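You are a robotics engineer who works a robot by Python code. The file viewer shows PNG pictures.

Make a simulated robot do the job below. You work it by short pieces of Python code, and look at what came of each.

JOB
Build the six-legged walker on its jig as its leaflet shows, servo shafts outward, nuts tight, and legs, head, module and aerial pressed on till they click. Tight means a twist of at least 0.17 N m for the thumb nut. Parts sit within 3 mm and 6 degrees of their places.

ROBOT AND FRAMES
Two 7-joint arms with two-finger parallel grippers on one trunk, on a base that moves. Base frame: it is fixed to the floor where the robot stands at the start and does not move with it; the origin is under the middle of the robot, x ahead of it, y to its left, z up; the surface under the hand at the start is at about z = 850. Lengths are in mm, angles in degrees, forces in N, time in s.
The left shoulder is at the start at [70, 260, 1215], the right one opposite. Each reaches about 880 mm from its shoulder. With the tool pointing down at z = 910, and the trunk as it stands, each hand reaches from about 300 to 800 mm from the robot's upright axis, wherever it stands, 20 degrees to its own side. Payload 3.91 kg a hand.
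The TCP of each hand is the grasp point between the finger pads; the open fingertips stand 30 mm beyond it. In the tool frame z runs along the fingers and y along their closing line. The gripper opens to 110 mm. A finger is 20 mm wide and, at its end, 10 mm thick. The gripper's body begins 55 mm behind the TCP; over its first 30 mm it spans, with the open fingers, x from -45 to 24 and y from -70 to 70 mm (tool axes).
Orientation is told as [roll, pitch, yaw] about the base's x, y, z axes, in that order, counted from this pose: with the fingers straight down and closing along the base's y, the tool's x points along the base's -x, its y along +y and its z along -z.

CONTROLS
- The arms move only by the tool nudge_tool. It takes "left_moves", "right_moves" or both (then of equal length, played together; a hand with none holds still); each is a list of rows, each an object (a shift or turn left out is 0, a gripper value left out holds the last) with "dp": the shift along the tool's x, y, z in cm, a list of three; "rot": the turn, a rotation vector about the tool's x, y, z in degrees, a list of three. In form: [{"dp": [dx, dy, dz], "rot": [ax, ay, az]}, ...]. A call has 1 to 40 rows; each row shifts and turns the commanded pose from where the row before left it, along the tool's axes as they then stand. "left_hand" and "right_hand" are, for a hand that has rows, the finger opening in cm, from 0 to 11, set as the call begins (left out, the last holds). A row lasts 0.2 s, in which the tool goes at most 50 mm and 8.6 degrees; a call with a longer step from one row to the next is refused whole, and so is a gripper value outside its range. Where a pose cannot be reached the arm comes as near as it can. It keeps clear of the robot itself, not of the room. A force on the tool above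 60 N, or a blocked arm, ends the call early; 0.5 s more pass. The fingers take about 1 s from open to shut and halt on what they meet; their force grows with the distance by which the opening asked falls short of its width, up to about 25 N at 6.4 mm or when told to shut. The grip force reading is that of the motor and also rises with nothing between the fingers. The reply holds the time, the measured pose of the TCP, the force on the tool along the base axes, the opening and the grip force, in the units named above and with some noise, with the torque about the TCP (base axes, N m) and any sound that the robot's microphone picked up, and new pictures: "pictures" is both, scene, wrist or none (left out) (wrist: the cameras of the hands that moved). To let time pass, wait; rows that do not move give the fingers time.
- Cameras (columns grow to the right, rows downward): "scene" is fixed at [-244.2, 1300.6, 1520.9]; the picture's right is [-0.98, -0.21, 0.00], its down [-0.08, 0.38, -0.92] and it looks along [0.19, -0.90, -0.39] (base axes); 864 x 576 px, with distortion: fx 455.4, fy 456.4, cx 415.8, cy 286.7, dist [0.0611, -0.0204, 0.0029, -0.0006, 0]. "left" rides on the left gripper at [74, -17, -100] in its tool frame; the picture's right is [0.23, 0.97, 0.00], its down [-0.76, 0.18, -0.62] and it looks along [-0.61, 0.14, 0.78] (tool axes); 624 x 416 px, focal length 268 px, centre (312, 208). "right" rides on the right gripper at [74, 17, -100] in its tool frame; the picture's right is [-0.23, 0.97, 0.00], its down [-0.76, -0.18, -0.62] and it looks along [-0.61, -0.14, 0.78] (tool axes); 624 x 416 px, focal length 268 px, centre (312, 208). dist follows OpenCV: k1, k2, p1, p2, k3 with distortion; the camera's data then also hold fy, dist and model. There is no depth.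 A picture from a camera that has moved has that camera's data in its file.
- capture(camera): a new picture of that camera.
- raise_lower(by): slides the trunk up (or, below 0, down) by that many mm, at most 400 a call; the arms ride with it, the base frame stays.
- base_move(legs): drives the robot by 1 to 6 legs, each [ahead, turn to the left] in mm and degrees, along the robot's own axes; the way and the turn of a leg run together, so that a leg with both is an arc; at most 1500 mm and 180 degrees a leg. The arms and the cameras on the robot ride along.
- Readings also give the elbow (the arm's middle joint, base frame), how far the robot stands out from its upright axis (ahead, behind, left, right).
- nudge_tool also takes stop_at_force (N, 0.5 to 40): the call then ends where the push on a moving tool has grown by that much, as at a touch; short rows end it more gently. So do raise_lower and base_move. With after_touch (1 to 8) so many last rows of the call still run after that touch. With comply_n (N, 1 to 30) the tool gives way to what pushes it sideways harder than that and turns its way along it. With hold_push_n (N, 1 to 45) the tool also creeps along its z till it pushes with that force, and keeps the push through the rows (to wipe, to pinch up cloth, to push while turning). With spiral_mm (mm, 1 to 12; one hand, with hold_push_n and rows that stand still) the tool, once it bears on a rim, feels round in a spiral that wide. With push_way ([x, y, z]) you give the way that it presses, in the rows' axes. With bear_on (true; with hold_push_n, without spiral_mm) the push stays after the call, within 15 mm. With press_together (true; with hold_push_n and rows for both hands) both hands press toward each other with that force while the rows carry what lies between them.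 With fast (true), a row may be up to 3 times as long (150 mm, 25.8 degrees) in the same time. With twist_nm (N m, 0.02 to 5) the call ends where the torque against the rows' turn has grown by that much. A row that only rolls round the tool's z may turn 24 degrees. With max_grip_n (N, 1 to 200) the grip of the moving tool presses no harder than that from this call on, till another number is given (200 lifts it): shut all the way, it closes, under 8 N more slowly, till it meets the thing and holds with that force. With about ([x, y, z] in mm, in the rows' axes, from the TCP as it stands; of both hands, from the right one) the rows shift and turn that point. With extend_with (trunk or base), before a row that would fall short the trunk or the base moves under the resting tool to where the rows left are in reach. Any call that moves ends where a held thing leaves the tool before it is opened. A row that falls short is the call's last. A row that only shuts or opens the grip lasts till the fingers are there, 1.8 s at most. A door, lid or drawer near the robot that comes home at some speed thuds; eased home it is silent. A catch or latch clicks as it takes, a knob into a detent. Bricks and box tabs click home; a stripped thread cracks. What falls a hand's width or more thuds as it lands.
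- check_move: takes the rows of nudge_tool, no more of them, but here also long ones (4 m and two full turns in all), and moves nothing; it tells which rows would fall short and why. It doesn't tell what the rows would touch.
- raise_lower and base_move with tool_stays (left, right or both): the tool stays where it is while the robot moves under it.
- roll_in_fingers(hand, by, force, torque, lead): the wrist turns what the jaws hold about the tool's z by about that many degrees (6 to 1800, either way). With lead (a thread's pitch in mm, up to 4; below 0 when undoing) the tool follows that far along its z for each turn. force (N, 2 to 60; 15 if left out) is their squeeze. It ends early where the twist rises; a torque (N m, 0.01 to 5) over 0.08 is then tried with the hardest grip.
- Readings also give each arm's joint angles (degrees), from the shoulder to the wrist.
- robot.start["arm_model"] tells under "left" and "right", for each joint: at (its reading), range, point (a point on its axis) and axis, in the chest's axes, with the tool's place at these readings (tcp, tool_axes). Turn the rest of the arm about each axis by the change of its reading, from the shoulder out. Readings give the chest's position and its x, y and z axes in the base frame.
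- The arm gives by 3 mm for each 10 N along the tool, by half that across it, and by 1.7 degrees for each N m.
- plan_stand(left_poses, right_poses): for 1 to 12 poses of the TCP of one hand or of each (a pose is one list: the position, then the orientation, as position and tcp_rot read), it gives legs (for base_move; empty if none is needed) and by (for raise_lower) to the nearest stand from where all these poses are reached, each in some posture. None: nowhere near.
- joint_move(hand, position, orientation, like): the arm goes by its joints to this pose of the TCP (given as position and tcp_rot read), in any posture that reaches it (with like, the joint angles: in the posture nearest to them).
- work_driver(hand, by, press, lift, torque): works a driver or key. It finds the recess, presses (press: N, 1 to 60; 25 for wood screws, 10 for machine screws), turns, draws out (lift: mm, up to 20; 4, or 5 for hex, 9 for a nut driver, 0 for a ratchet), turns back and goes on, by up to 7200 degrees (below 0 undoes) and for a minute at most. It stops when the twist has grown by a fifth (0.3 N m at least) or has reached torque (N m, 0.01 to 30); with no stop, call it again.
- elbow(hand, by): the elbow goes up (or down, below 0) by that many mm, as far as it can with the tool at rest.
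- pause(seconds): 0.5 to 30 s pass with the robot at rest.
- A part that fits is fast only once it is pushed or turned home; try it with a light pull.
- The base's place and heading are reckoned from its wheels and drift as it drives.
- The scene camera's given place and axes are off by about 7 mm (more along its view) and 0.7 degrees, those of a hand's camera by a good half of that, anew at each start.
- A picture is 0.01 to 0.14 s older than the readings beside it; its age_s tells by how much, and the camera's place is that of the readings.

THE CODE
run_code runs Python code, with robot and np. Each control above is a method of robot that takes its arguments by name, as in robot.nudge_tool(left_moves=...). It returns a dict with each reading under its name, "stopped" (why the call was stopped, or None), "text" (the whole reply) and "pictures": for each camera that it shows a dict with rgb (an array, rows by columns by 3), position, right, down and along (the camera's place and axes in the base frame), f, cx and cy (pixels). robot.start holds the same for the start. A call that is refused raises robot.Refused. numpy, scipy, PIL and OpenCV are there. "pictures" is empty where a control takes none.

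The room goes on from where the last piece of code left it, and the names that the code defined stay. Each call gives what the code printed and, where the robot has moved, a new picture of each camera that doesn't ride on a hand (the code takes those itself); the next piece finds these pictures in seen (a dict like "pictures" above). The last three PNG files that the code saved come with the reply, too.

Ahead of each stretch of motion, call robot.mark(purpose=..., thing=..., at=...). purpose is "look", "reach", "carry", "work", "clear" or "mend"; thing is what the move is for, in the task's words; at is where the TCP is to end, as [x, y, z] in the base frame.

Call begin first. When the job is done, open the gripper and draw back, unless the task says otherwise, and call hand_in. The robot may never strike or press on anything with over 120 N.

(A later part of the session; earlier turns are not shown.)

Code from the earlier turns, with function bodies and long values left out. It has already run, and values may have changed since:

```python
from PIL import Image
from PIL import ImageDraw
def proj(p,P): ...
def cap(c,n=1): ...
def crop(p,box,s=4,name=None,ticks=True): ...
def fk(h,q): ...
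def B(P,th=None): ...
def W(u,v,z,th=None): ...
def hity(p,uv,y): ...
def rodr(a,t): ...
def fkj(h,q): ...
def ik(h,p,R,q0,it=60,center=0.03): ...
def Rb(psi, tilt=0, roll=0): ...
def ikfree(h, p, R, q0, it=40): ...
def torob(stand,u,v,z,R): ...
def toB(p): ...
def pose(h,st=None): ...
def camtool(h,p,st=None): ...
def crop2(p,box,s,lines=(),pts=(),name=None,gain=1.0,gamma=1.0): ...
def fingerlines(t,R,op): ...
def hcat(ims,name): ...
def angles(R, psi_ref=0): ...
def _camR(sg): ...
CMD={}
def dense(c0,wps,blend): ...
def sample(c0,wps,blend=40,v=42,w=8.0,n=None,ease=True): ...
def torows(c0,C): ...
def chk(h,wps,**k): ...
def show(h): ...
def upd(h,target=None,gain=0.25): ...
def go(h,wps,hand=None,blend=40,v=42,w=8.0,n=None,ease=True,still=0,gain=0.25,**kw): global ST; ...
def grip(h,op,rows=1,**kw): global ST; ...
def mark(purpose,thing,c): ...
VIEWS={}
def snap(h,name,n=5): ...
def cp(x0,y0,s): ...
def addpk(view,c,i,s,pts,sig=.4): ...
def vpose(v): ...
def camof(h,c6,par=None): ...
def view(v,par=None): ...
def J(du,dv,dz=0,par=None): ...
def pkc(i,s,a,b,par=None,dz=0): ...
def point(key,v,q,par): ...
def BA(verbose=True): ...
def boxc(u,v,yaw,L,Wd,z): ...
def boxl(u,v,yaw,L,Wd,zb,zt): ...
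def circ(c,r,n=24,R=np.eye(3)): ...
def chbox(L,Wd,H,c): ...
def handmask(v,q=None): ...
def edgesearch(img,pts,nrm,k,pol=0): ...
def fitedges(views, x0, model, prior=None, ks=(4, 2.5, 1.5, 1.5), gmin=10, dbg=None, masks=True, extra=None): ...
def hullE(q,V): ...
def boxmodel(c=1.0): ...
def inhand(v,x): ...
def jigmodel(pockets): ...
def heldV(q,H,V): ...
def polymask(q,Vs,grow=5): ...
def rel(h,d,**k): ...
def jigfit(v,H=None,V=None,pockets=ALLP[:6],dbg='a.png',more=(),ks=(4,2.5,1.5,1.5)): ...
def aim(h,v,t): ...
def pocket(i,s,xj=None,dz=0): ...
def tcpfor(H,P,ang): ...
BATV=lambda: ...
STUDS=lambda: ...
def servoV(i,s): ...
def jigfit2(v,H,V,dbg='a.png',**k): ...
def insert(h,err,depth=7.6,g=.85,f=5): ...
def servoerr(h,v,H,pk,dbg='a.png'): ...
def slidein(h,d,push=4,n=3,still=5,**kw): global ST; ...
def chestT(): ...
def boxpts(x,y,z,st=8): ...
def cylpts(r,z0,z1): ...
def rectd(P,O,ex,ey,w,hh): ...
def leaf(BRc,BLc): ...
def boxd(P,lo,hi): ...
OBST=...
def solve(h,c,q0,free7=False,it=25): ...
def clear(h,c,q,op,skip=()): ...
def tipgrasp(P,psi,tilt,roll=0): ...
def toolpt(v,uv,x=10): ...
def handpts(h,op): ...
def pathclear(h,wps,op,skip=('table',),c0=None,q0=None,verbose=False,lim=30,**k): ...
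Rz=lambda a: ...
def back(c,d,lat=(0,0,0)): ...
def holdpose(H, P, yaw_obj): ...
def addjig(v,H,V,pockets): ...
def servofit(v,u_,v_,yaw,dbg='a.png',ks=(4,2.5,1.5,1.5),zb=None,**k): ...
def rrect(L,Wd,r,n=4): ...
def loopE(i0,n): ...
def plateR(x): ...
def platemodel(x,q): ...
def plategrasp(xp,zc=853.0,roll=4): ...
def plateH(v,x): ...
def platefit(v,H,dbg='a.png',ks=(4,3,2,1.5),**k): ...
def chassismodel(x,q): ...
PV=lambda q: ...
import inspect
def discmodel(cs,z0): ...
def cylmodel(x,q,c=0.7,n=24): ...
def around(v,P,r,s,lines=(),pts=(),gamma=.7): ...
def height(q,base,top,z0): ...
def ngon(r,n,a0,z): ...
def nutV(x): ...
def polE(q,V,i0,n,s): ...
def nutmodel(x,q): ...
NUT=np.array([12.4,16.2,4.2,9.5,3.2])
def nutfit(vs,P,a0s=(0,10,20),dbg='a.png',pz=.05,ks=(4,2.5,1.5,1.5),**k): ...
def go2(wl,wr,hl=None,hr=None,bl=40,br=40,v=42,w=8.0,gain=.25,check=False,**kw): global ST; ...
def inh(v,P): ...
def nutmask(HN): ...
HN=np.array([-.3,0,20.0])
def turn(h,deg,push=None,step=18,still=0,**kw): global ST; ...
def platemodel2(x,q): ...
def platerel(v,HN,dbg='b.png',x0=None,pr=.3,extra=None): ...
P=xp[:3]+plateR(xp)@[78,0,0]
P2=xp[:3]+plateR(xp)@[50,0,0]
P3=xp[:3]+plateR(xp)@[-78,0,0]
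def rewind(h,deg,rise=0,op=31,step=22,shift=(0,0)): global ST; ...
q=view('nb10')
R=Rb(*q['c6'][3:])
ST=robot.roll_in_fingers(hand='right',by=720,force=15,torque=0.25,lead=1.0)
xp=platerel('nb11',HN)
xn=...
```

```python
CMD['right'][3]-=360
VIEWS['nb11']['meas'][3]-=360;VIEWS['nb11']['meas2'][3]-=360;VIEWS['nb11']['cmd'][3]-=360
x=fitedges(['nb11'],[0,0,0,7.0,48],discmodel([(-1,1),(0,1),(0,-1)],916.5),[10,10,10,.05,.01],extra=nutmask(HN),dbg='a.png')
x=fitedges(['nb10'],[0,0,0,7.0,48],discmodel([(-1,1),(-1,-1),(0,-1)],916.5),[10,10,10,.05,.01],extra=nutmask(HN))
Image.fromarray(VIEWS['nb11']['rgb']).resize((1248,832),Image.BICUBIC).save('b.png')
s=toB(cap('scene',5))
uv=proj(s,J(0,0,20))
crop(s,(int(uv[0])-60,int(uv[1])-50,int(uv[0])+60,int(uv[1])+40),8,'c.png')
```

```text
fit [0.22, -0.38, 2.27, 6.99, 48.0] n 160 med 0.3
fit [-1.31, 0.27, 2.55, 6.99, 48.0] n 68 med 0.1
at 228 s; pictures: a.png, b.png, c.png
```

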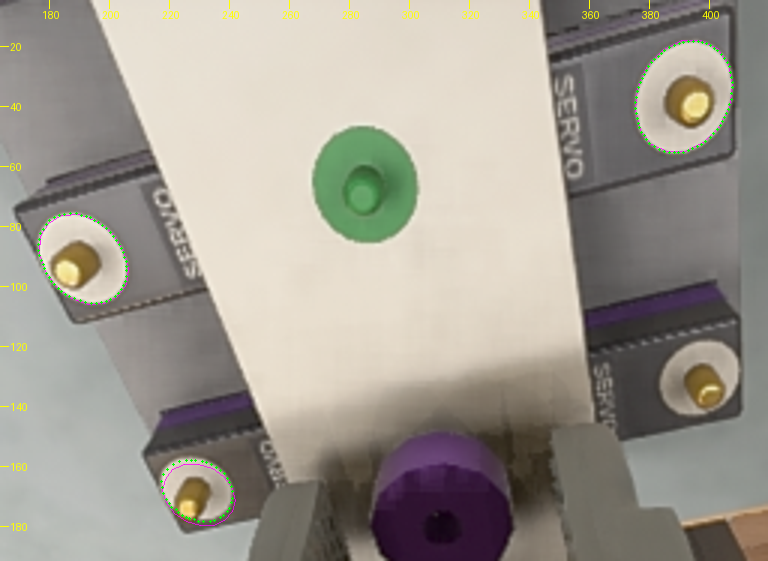

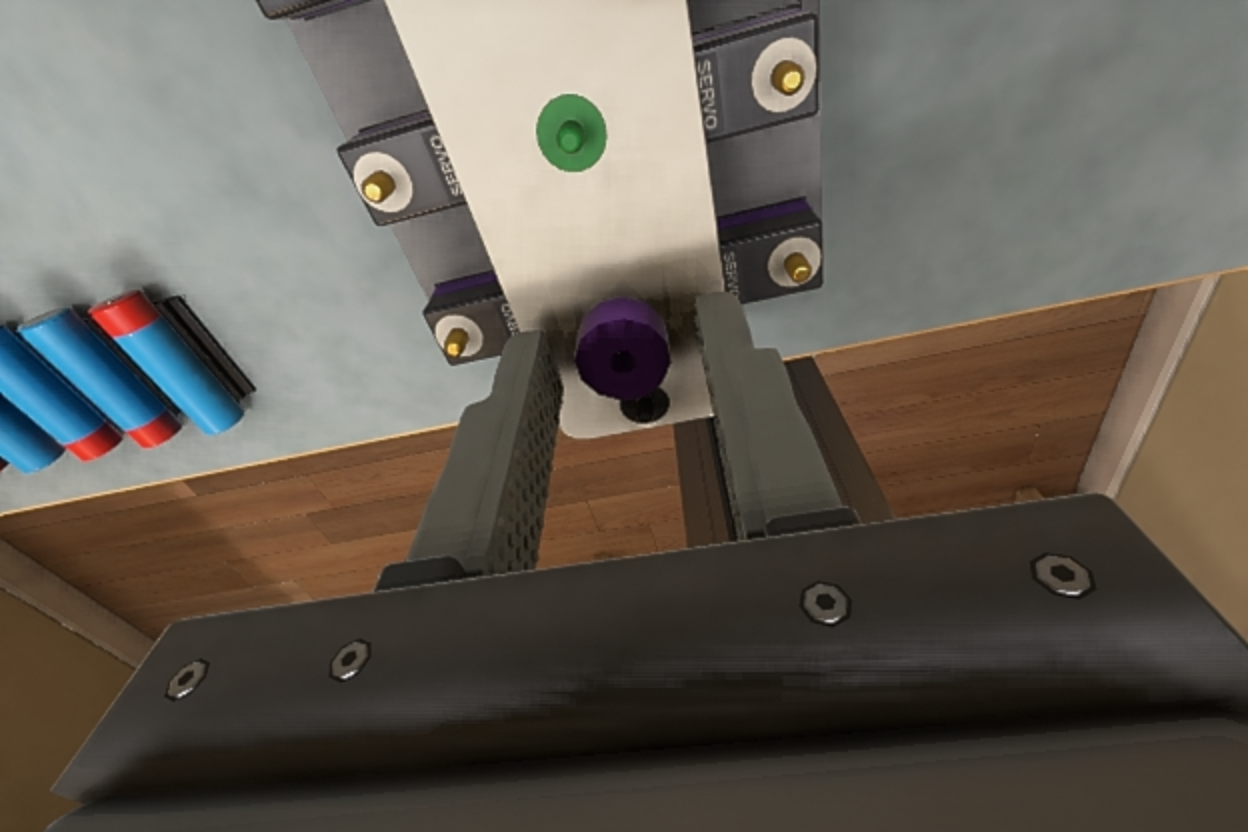

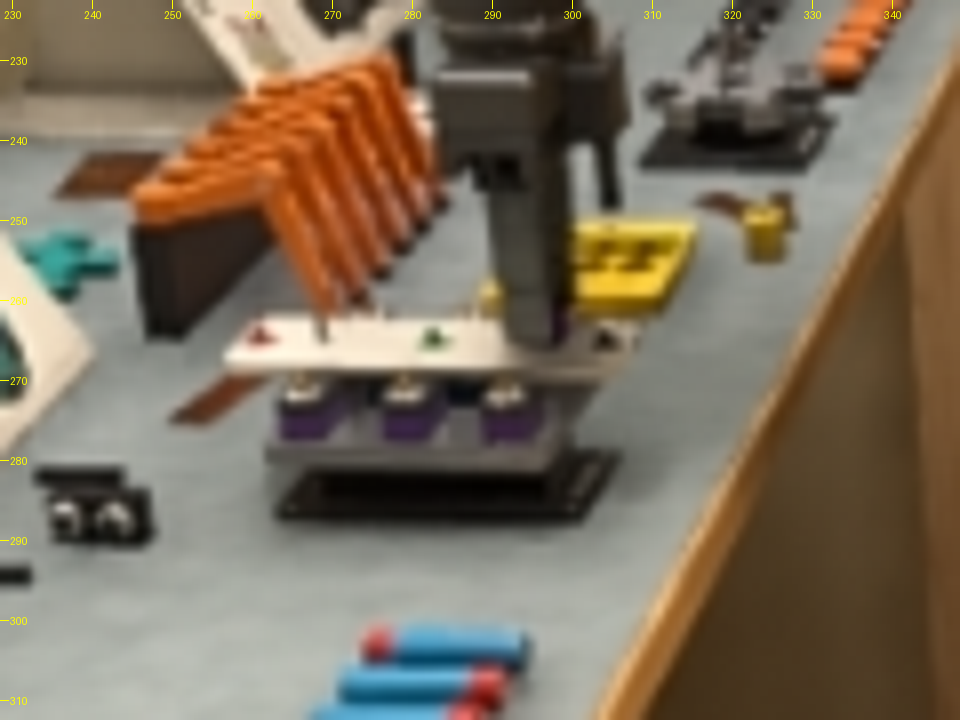

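```python
mark('work','thumb nut',[452.5,-223,960.5])
ST=robot.roll_in_fingers(hand='right',by=720,force=15,torque=0.25,lead=1.0)
CMD['right'][3]=220.6-ST['right_joint angles'][6];upd('right');show('right')
snap('right','nb12');xp=platerel('nb12',HN,x0=[502.6,-223.1,922.3,0.35,0,0,176,58.05,8.1,3.6,8.05,78])
for a in(0,15):
    xn=nutfit(['nb12'],xp[:3]+plateR(xp)@[-50,0,16.5],a0s=(a,),pz=3)[0];print(inh('nb12',xn),xn[:3]-(xp[:3]+plateR(xp)@[-50,0,0]))
```

```text
right t 268.9 meas [ 453.3 -222.6  959.2  132.    -0.8   -0.5] cmd [ 453.3 -222.6  959.2  132.    -0.8   -0.5] F [0.1 0.7 0. ] M [0.02, 0.02, 0.01] open 38.5 gf 0.0 q [80.5, -3.6, -103.4, 114.7, -83.3, -13.6, 88.9] stopped the twist at the wrist rose to the torque asked for
    ['fingers rolled: 428.0', 'strokes: 6', 'stopped: the twist at the wrist rose to the torque asked for']
fit [503.02, -222.57, 921.13, 0.96, -0.15, -0.3, 176.0, 58.05, 8.04, 3.6, 8.09, 78.27] n 409 med 0.14
nut top - hole [-0.22, 0.95, 17.92]
fit [452.38, -222.52, 937.37, 4.45, 12.42, 16.18, 4.22, 9.5, 3.34] n 145 med 0.12
[-0.6  0.3 21.6] [-0.7  0.9 16.4]
fit [452.37, -222.53, 937.37, 6.21, 12.41, 16.19, 4.21, 9.5, 3.34] n 138 med 0.13
[-0.6  0.4 21.6] [-0.7  0.9 16.4]
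at 269 s; pictures: scene, b.png, a.png
```

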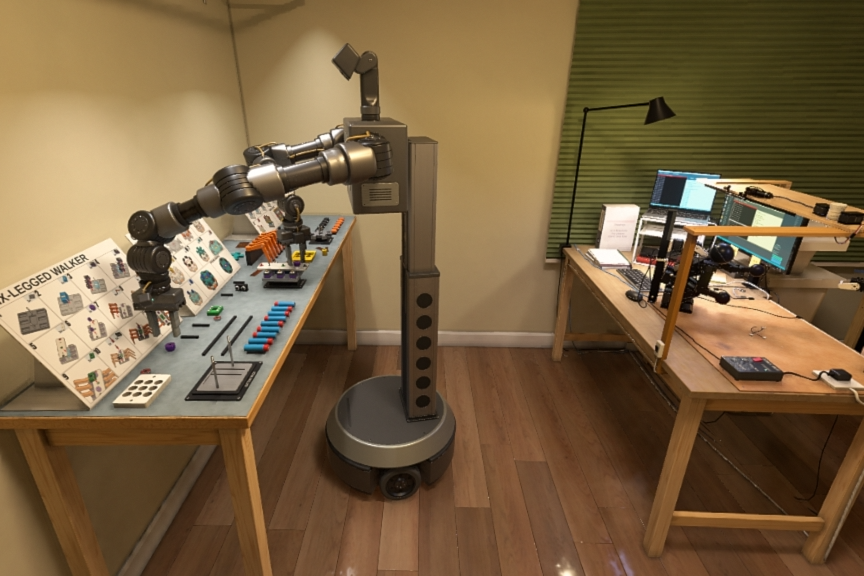

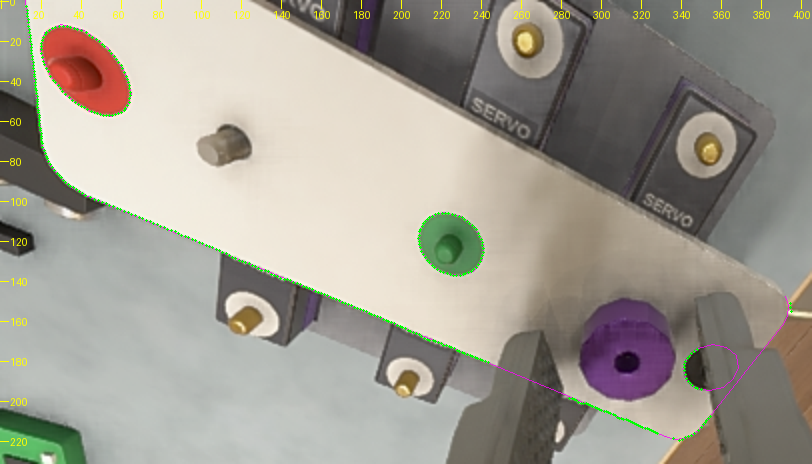

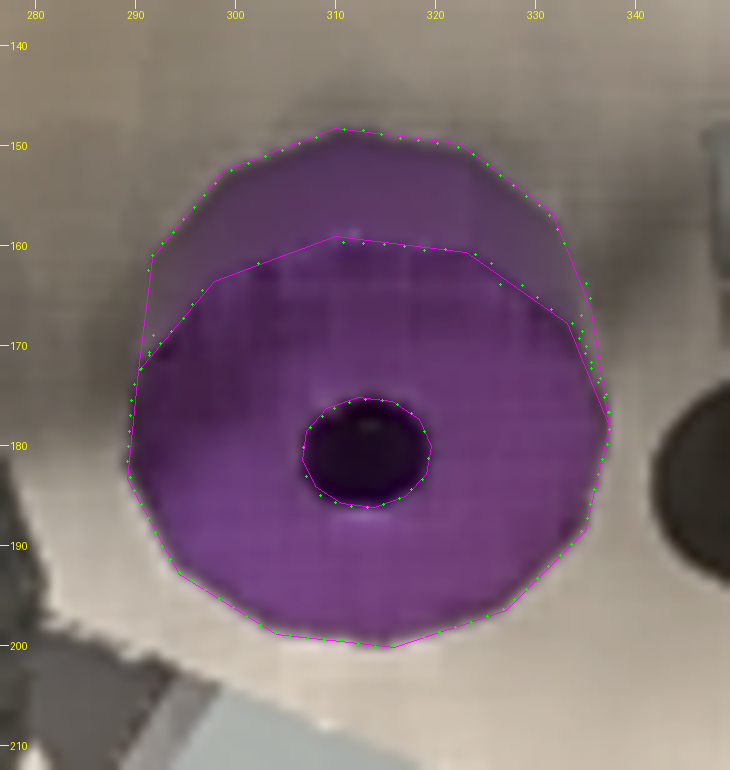

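```python
snap('left','na1');print(view('na1')['c6'])
xa=fitedges(['na1'],np.r_[680,242,866,14,NUT],nutmodel,[10,10,5,30,.005,.05,.05,.05,.3],dbg='a.png')
xa0=fitedges(['na0'],np.r_[680,242,866,14,NUT],nutmodel,[10,10,5,30,.005,.05,.05,.05,.3]);print(view('na0')['c6'])
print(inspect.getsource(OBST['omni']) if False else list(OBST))
ims=[]
for v in ['r2','r3','s3a','s3b','s5a','s5b','s6a','s6a2','R1']:
    print(v,view(v)['c6'])
    im=Image.fromarray(VIEWS[v]['rgb']);d=ImageDraw.Draw(im);d.text((4,4),v,fill=(255,255,0));ims.append(im)
o=Image.new('RGB',(1872,1248))
for i,im in enumerate(ims):o.paste(im,((i%3)*624,(i//3)*416))
o.save('c.png')
```

```text
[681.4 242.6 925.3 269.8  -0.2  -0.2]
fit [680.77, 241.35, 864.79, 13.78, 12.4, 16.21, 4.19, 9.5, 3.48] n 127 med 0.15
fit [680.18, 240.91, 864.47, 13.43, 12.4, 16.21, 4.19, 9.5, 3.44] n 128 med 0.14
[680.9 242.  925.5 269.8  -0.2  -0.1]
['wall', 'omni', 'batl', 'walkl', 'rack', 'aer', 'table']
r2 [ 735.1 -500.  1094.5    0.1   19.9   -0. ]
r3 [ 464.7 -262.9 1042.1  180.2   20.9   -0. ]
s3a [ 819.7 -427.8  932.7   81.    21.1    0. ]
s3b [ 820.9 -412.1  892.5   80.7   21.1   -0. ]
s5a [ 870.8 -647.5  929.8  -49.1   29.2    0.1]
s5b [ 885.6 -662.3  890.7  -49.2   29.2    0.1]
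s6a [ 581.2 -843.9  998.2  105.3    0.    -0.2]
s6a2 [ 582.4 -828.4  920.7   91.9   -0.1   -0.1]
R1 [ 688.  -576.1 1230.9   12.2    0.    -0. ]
at 269 s; pictures: a.png, c.png
```

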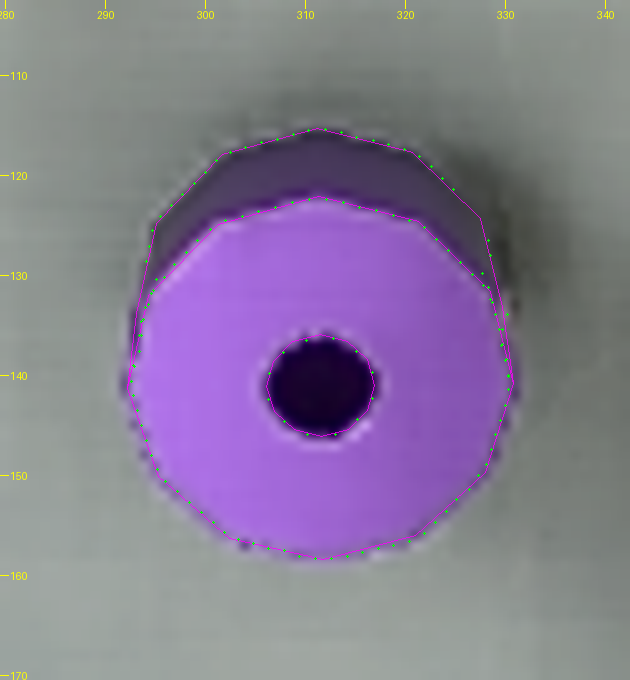

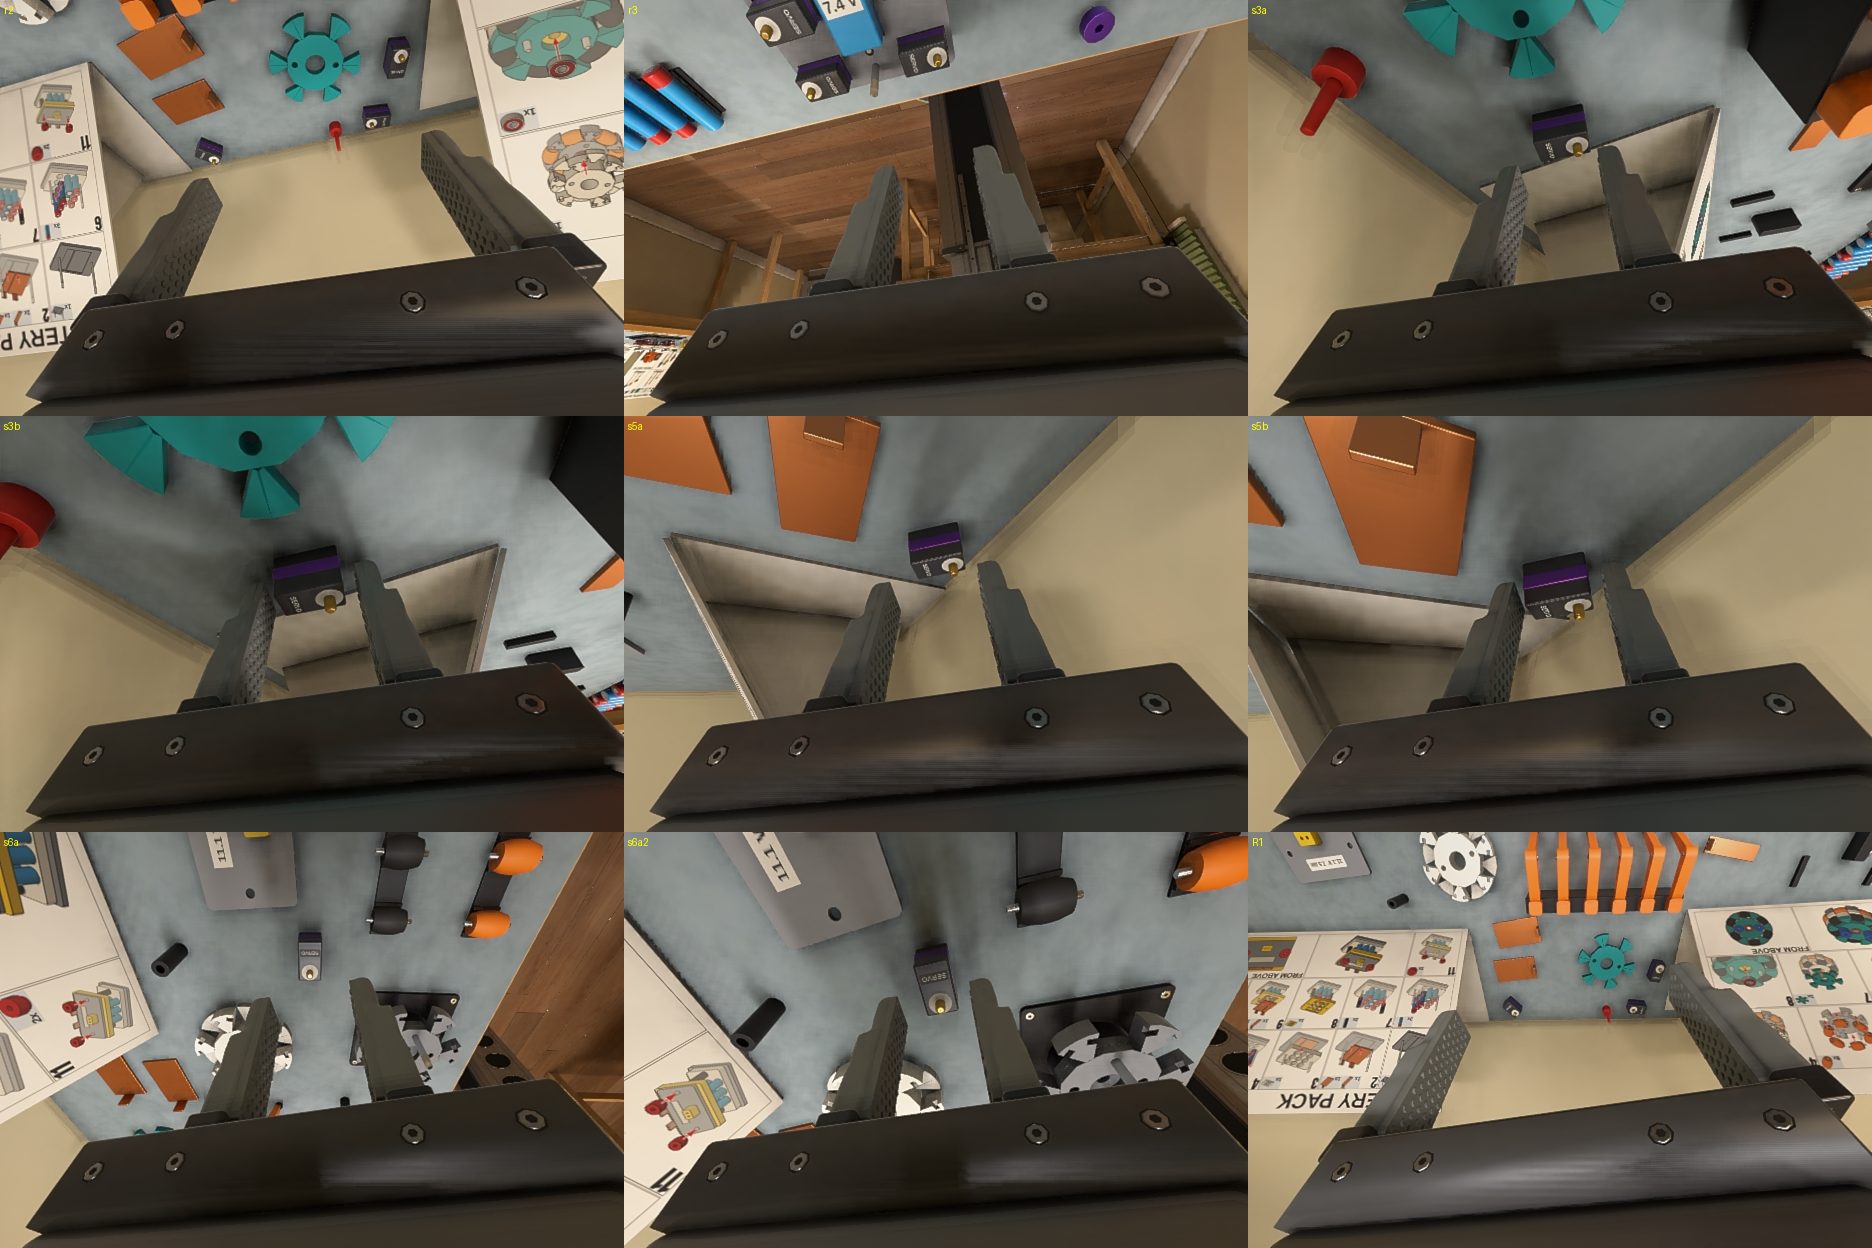

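```python
c=CMD['right'].copy()
wr=[c+[0,0,40,3,.8,.5],[680,-340,1015,176,0,0],[712,-398,1000,180,0,0]]
chk('right',wr,blend=25);q=pathclear('right',wr,38,lim=60)
tl=aim('left','na1',[680.6,241.9,887.5,269,0,0]);print(tl)
mark('reach','left leg',wr[-1])
go('right',wr,blend=[22,40])
mark('reach','thumb nut',tl)
go('left',[tl],v=12,stop_at_force=6,gain=0)
snap('left','na2');print(view('na2')['c6'])
xa=fitedges(['na2'],np.r_[680.6,241.6,865.5,14,NUT],nutmodel,[10,10,5,30,.005,.05,.05,.05,.3],dbg='a.png');print(inh('na2',xa))
snap('right','l1a');print(view('l1a')['c6'])
Image.fromarray(VIEWS['l1a']['rgb']).resize((1248,832),Image.BICUBIC).save('b.png')
```

```text
11 every row is in reach
n 25 err 0.0 margin 15 qend [  95.   27. -114.   92.  -68.    4.  -14.] {'omni': (51.8, 'cam', 24), 'rack': (11.5, 'fing', 22)}
[679.8 242.  887.4 269.1   0.1   0.1]
right t 271.5 meas [ 710.8 -399.5 1001.6  179.9   -0.3    0.3] cmd [ 711.7 -398.4 1000.4  180.    -0.1    0.1] F [-0.2  0.6  0.2] M [-0.01, 0.01, 0.02] open 38.5 gf 0.0 q [97.5, 26.9, -118.4, 93.4, -64.3, 4.9, -11.7] stopped None
    ["right joints allow a turn about the tool's z of: [190.0, -170.0]"]
left t 273.5 meas [680.8 242.4 886.5 268.9  -0.3  -0.2] cmd [679.8 242.  887.4 269.1   0.1   0.1] F [0.4 0.5 0.5] M [-0.0, -0.01, -0.04] open 41.9 gf 0.1 q [78.4, 18.1, -129.4, 27.9, -56.0, 29.9, 10.0] stopped None
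    ["left joints allow a turn about the tool's z of: [200.0, -170.0]"]
[680.6 241.9 887.3 268.9  -0.2  -0.1]
fit [680.16, 241.63, 865.74, 13.5, 12.4, 16.21, 4.19, 9.5, 3.46] n 154 med 0.18
[-0.3 -0.4 21.6]
[ 710.4 -398.9 1001.6  179.8   -0.3    0.1]
at 274 s; pictures: scene, a.png, b.png
```

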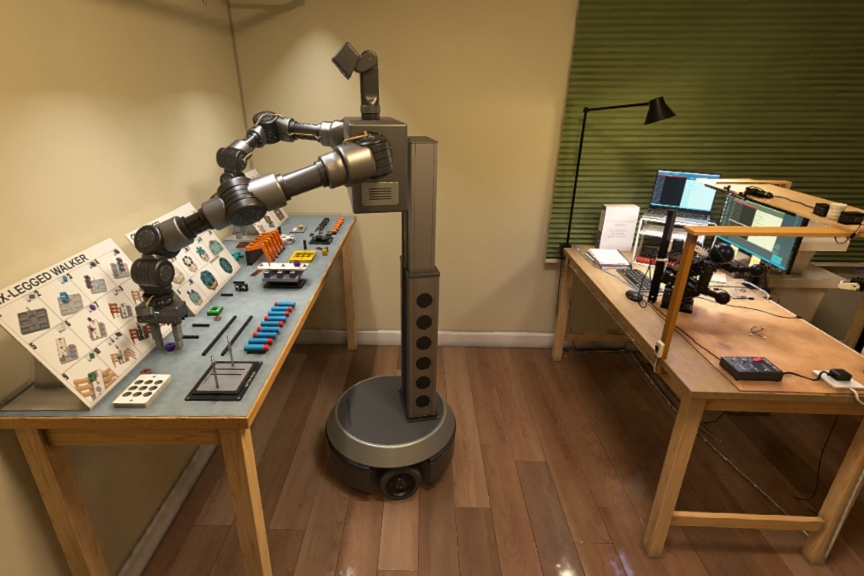

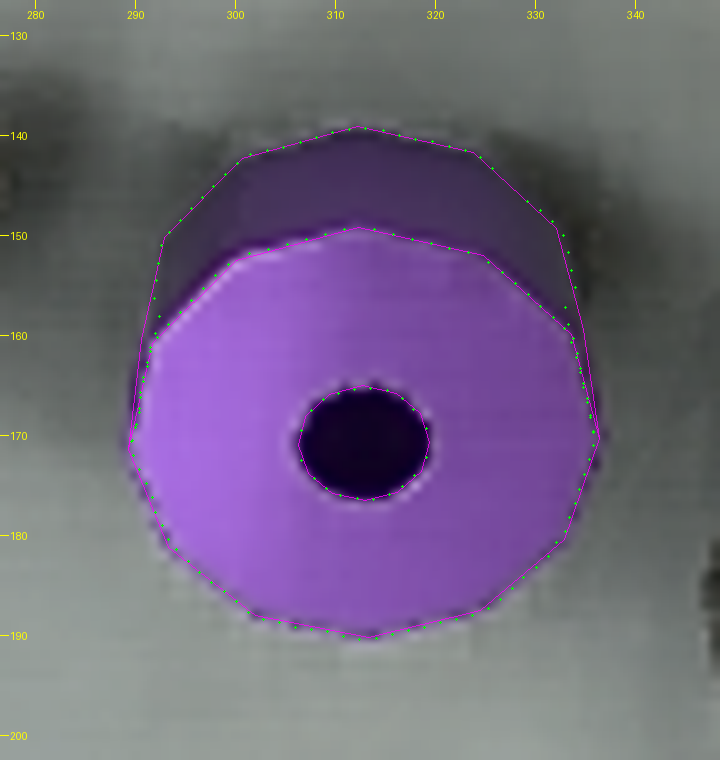

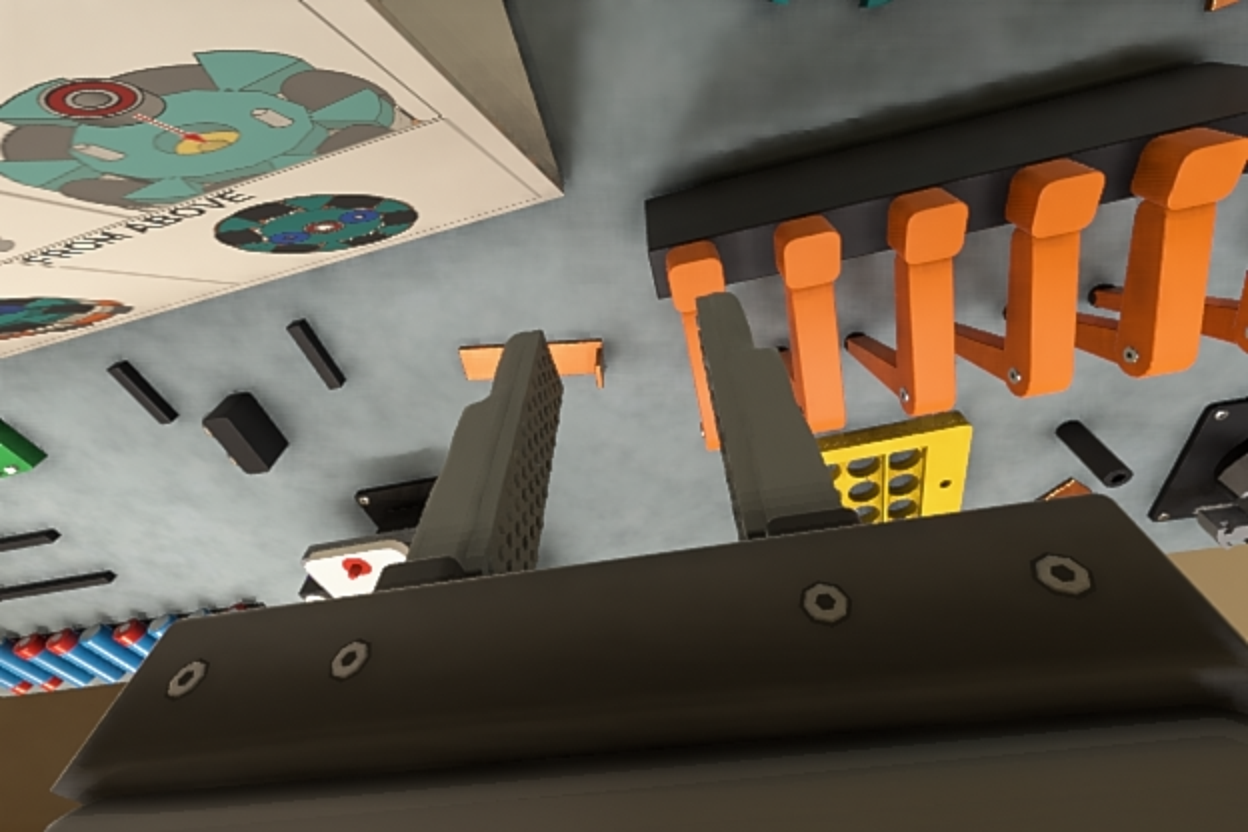

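```python
S=J(50,0)
wl=[[678,236,950,270,0,0],[570,-150,1000,315,0,0],[S[0],S[1],990,322,0,0],[S[0],S[1],979,322,0,0]]
chk('left',wl,blend=[35,60,10]);q=pathclear('left',wl,24)
chk('left',wl+[[S[0],S[1],962,322,0,0],[S[0],S[1],960,10,0,0]],blend=[35,60,10,1,1],v=80,w=20)
grip('left',0)
snap('left','na3')
xa=fitedges(['na3'],np.r_[680.4,241.7,865.7,14,NUT],nutmodel,[10,10,1,30,.005,.05,.05,.05,.3],dbg='a.png');HNL=inh('na3',xa);print(HNL)
```

```text
16 every row is in reach
n 39 err 0.0 margin 13 qend [  90.   -6. -110.   95.  -70.   -1.  140.] {}
25 every row is in reach
left t 274.5 meas [681.3 242.6 886.4 268.9  -0.3  -0.2] cmd [679.8 242.  887.4 269.1   0.1   0.1] F [-0.9  1.4  2. ] M [0.06, -0.0, 0.07] open 22.8 gf 25.2 q [78.3, 17.8, -129.9, 27.3, -55.9, 30.5, 10.0] stopped None
    ["left joints allow a turn about the tool's z of: [200.0, -170.0]"]
fit [680.85, 242.14, 867.01, 14.54, 12.4, 16.19, 4.21, 9.5, 3.46] n 92 med 0.13
[ 0.1 -0.1 20.3]
at 275 s; pictures: scene, a.png
```

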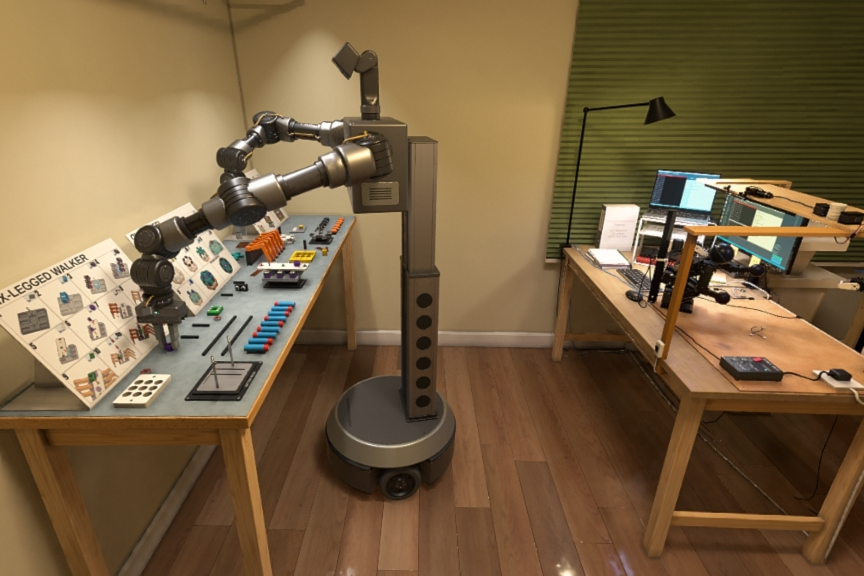

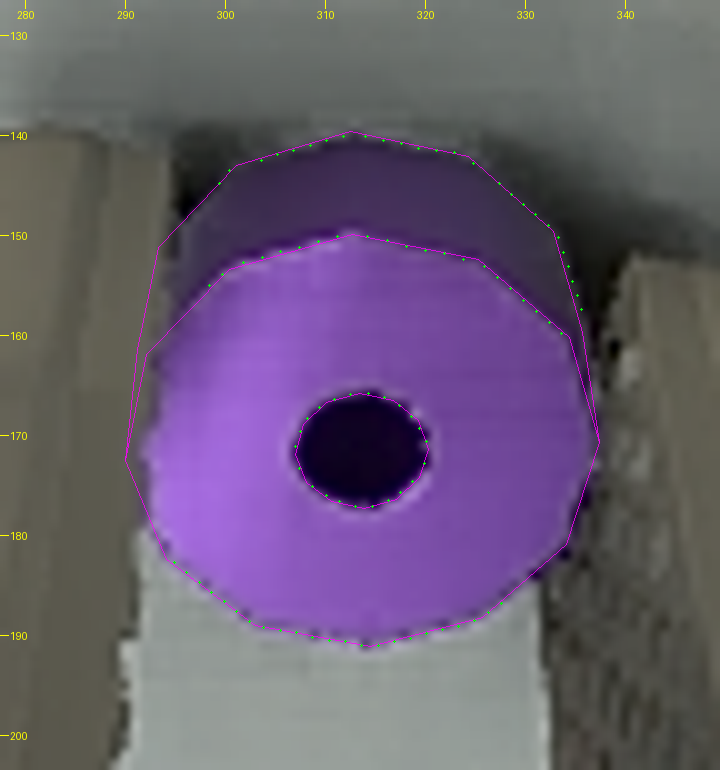

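```python
HNL=np.array([-.1,-.1,20.8])
wl=[[678,236,950,270,0,0],[570,-150,1000,330,0,0],[S[0],S[1],990,340,0,0],[S[0],S[1],977,340,0,0]]
chk('left',wl,blend=[35,60,10])
mark('carry','thumb nut',wl[-1])
go('left',wl,blend=[35,60,10])
snap('left','na4');print(view('na4')['c6'])
X0=[502.6,-223.1,922,0.35,0,0,176,58.05,8.1,3.6,8.05,78]
def nut2mask(HN):
    f=nutmask(HN)
    return lambda v,q:f(v,q)|polymask(q,[nutV(np.r_[0,0,0,0,NUT])+J(-50,0,41)],grow=9)
xp=platerel('na4',HNL,x0=X0,extra=nut2mask(HNL))
Image.fromarray(VIEWS['na4']['rgb']).resize((1248,832),Image.BICUBIC).save('a.png')
q=view('na4');R=Rb(*q['c6'][3:])
xn=fitedges(['na4'],np.r_[q['c6'][:3]+R@HNL,14.5+71,NUT,0,0],nutmodel,[10,10,.5,30,.005,.05,.05,.05,.3,3,3]);print(inh('na4',xn))
```

```text
16 every row is in reach
left t 278.2 meas [ 552.3 -221.1  972.3  339.5   -0.     0.1] cmd [ 552.3 -222.   975.8  339.9    0.     0. ] F [ 0.1 -0.1  0. ] M [0.05, -0.02, 0.03] open 22.8 gf 25.1 q [89.7, -5.8, -109.4, 94.2, -70.7, -1.7, 157.2] stopped None
    ["left joints allow a turn about the tool's z of: [270.0, -10.0]"]
[ 553.3 -221.7  973.6  339.7   -0.     0. ]
fit [502.63, -222.31, 921.94, 1.09, -0.79, 0.3, 176.0, 58.05, 8.1, 3.6, 8.16, 78.0] n 326 med 0.07
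nut top - hole [0.77, -0.47, 30.19]
fit [553.29, -221.63, 953.14, 86.95, 12.4, 16.2, 4.2, 9.5, 3.37, 0.38, -1.71] n 79 med 0.13
[ 0.1  0.1 20.5]
at 278 s; pictures: scene, b.png, a.png
```

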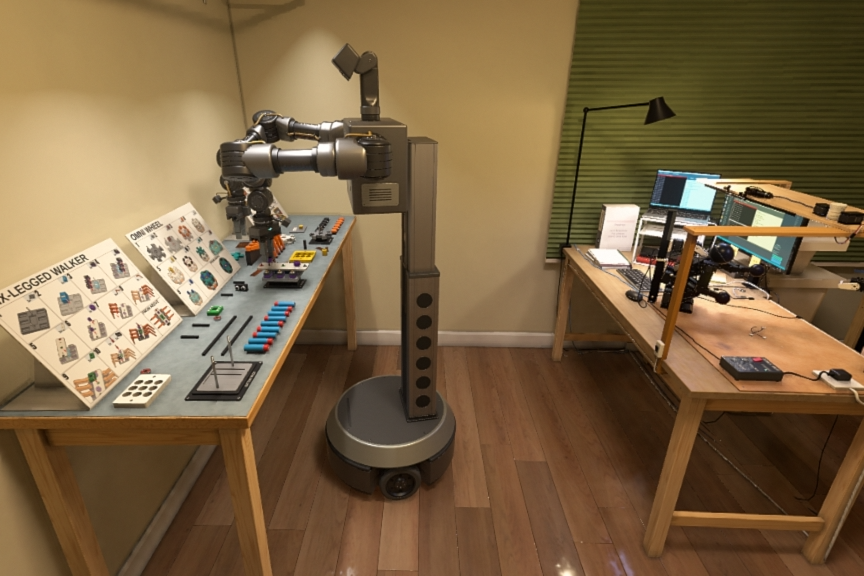

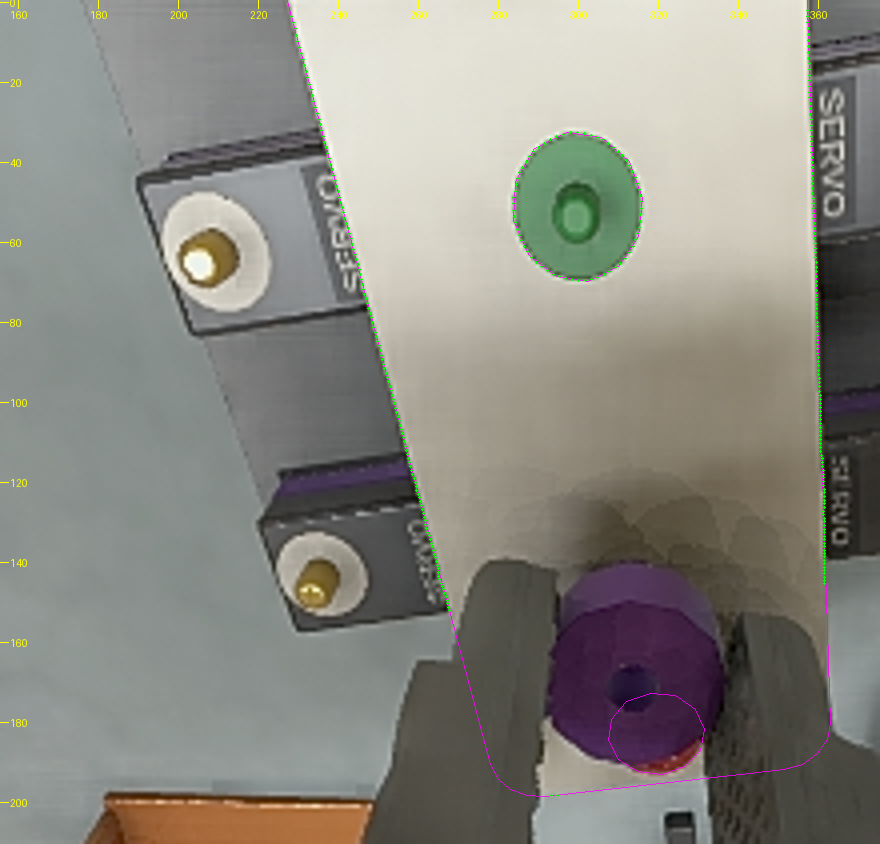

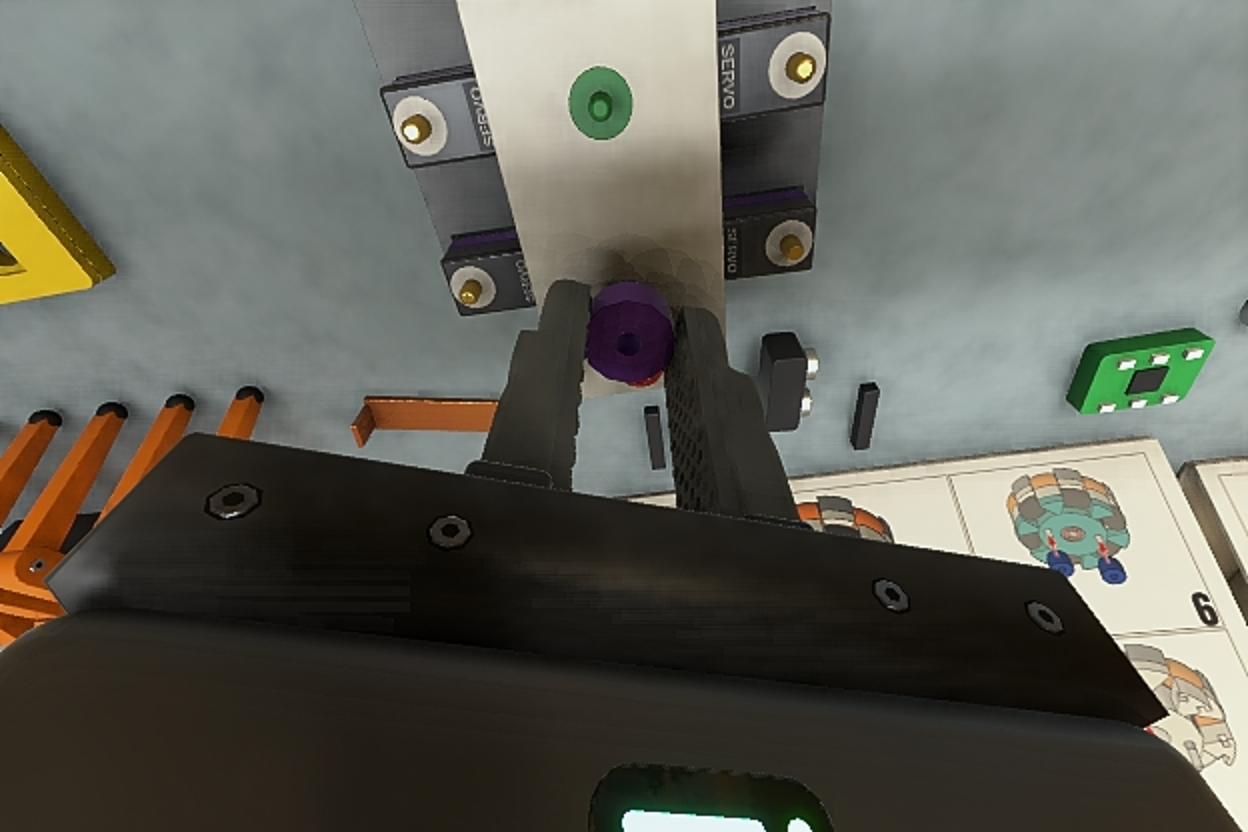

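```python
mark('carry','thumb nut',[552,-222,966])
slidein('left',[-1.1,0.0],push=3,n=2,still=5)
snap('left','na5');xp=platerel('na5',HNL,x0=X0,extra=nut2mask(HNL))
```

```text
left t 279.9 meas [ 553.1 -222.2  967.5  340.    -0.1   -0. ] cmd [ 553.1 -222.2  967.5  340.    -0.1   -0. ] F [-1.1  0.8 -1.1] M [-0.01, -0.02, -0.02] open 22.8 gf 25.1 q [88.9, -5.8, -109.8, 93.9, -70.5, -2.4, 157.4] stopped None
    ["left joints allow a turn about the tool's z of: [340.0, -10.0]"]
fit [503.61, -223.19, 921.77, 1.03, -0.68, 0.17, 176.0, 58.05, 8.1, 3.6, 8.17, 78.0] n 346 med 0.07
nut top - hole [-0.72, -0.53, 24.19]
at 280 s; pictures: scene, b.png
```

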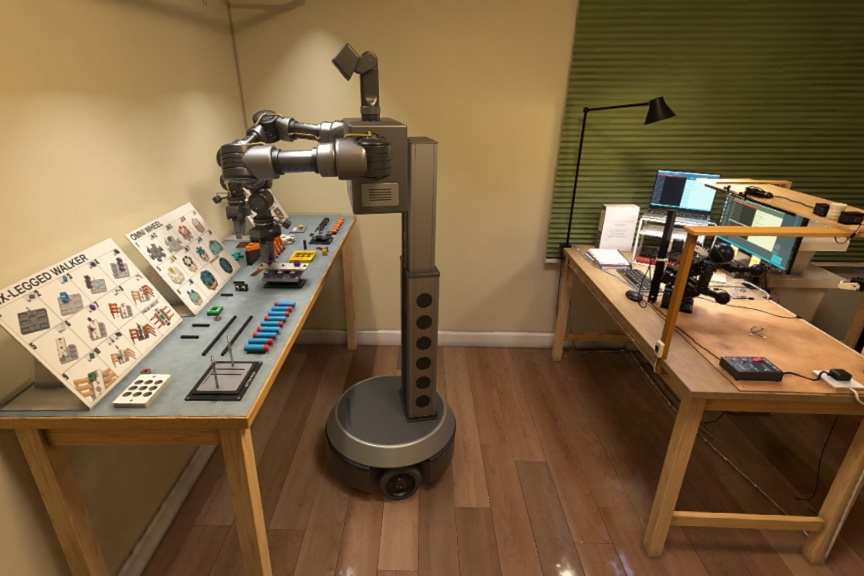

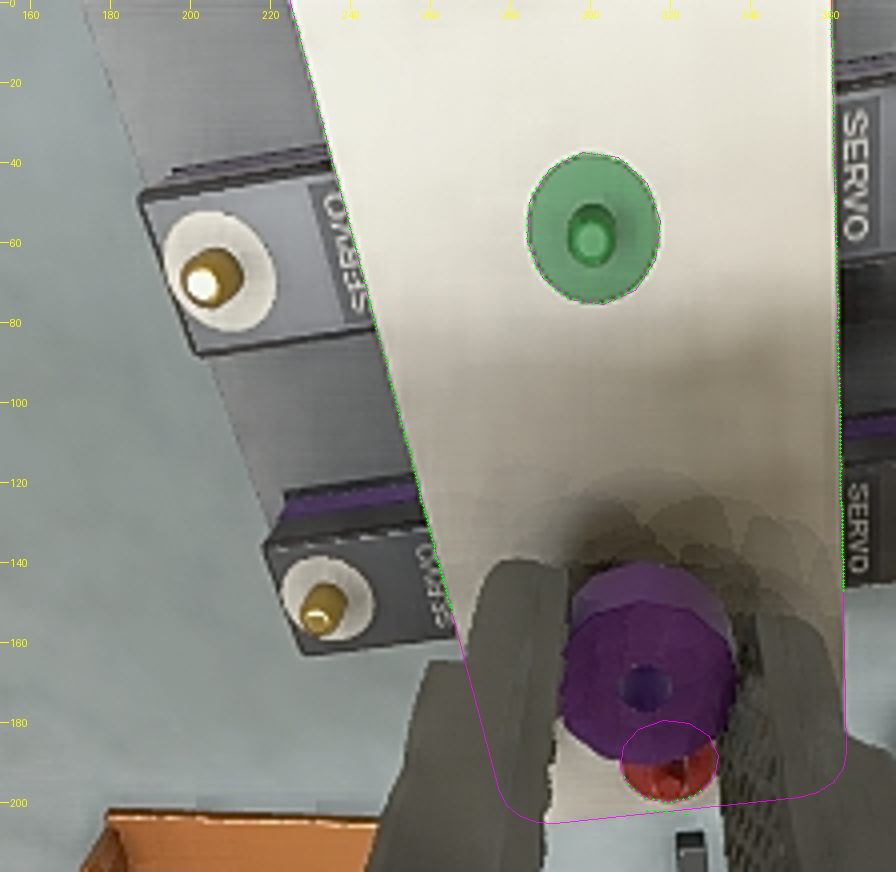

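```python
mark('work','thumb nut',[552.5,-222.3,960])
turn('left',325,push=3.5,twist_nm=0.1)
snap('left','na6');xp=platerel('na6',HNL,x0=X0,extra=nut2mask(HNL))
q=view('na6');R=Rb(*q['c6'][3:])
xn=fitedges(['na6'],np.r_[q['c6'][:3]+R@HNL,86.9-325,NUT,0,0],nutmodel,[10,10,.5,30,.005,.05,.05,.05,.3,3,3],dbg='a.png');print(inh('na6',xn))
```

```text
left t 284.3 meas [ 552.  -223.4  962.3   14.5    0.4    0.2] cmd [ 552.  -223.4  962.3   14.5    0.4    0.2] F [0.1 2.  4.1] M [-0.08, -0.03, -0.01] open 22.4 gf 24.4 q [111.7, -23.7, -147.5, 99.2, -22.6, 10.9, -148.7] stopped None
    ["left joints allow a turn about the tool's z of: [20.0, -340.0]"]
fit [502.24, -223.67, 921.68, 0.33, -0.53, -0.16, 176.0, 58.05, 8.09, 3.6, 8.17, 78.0] n 239 med 0.04
nut top - hole [-0.53, -0.06, 19.31]
fit [552.21, -223.1, 941.46, -233.44, 12.4, 16.19, 4.21, 9.5, 3.4, 0.52, -0.43] n 83 med 0.13
[-0.7  0.1 20.8]
at 284 s; pictures: scene, b.png, a.png
```

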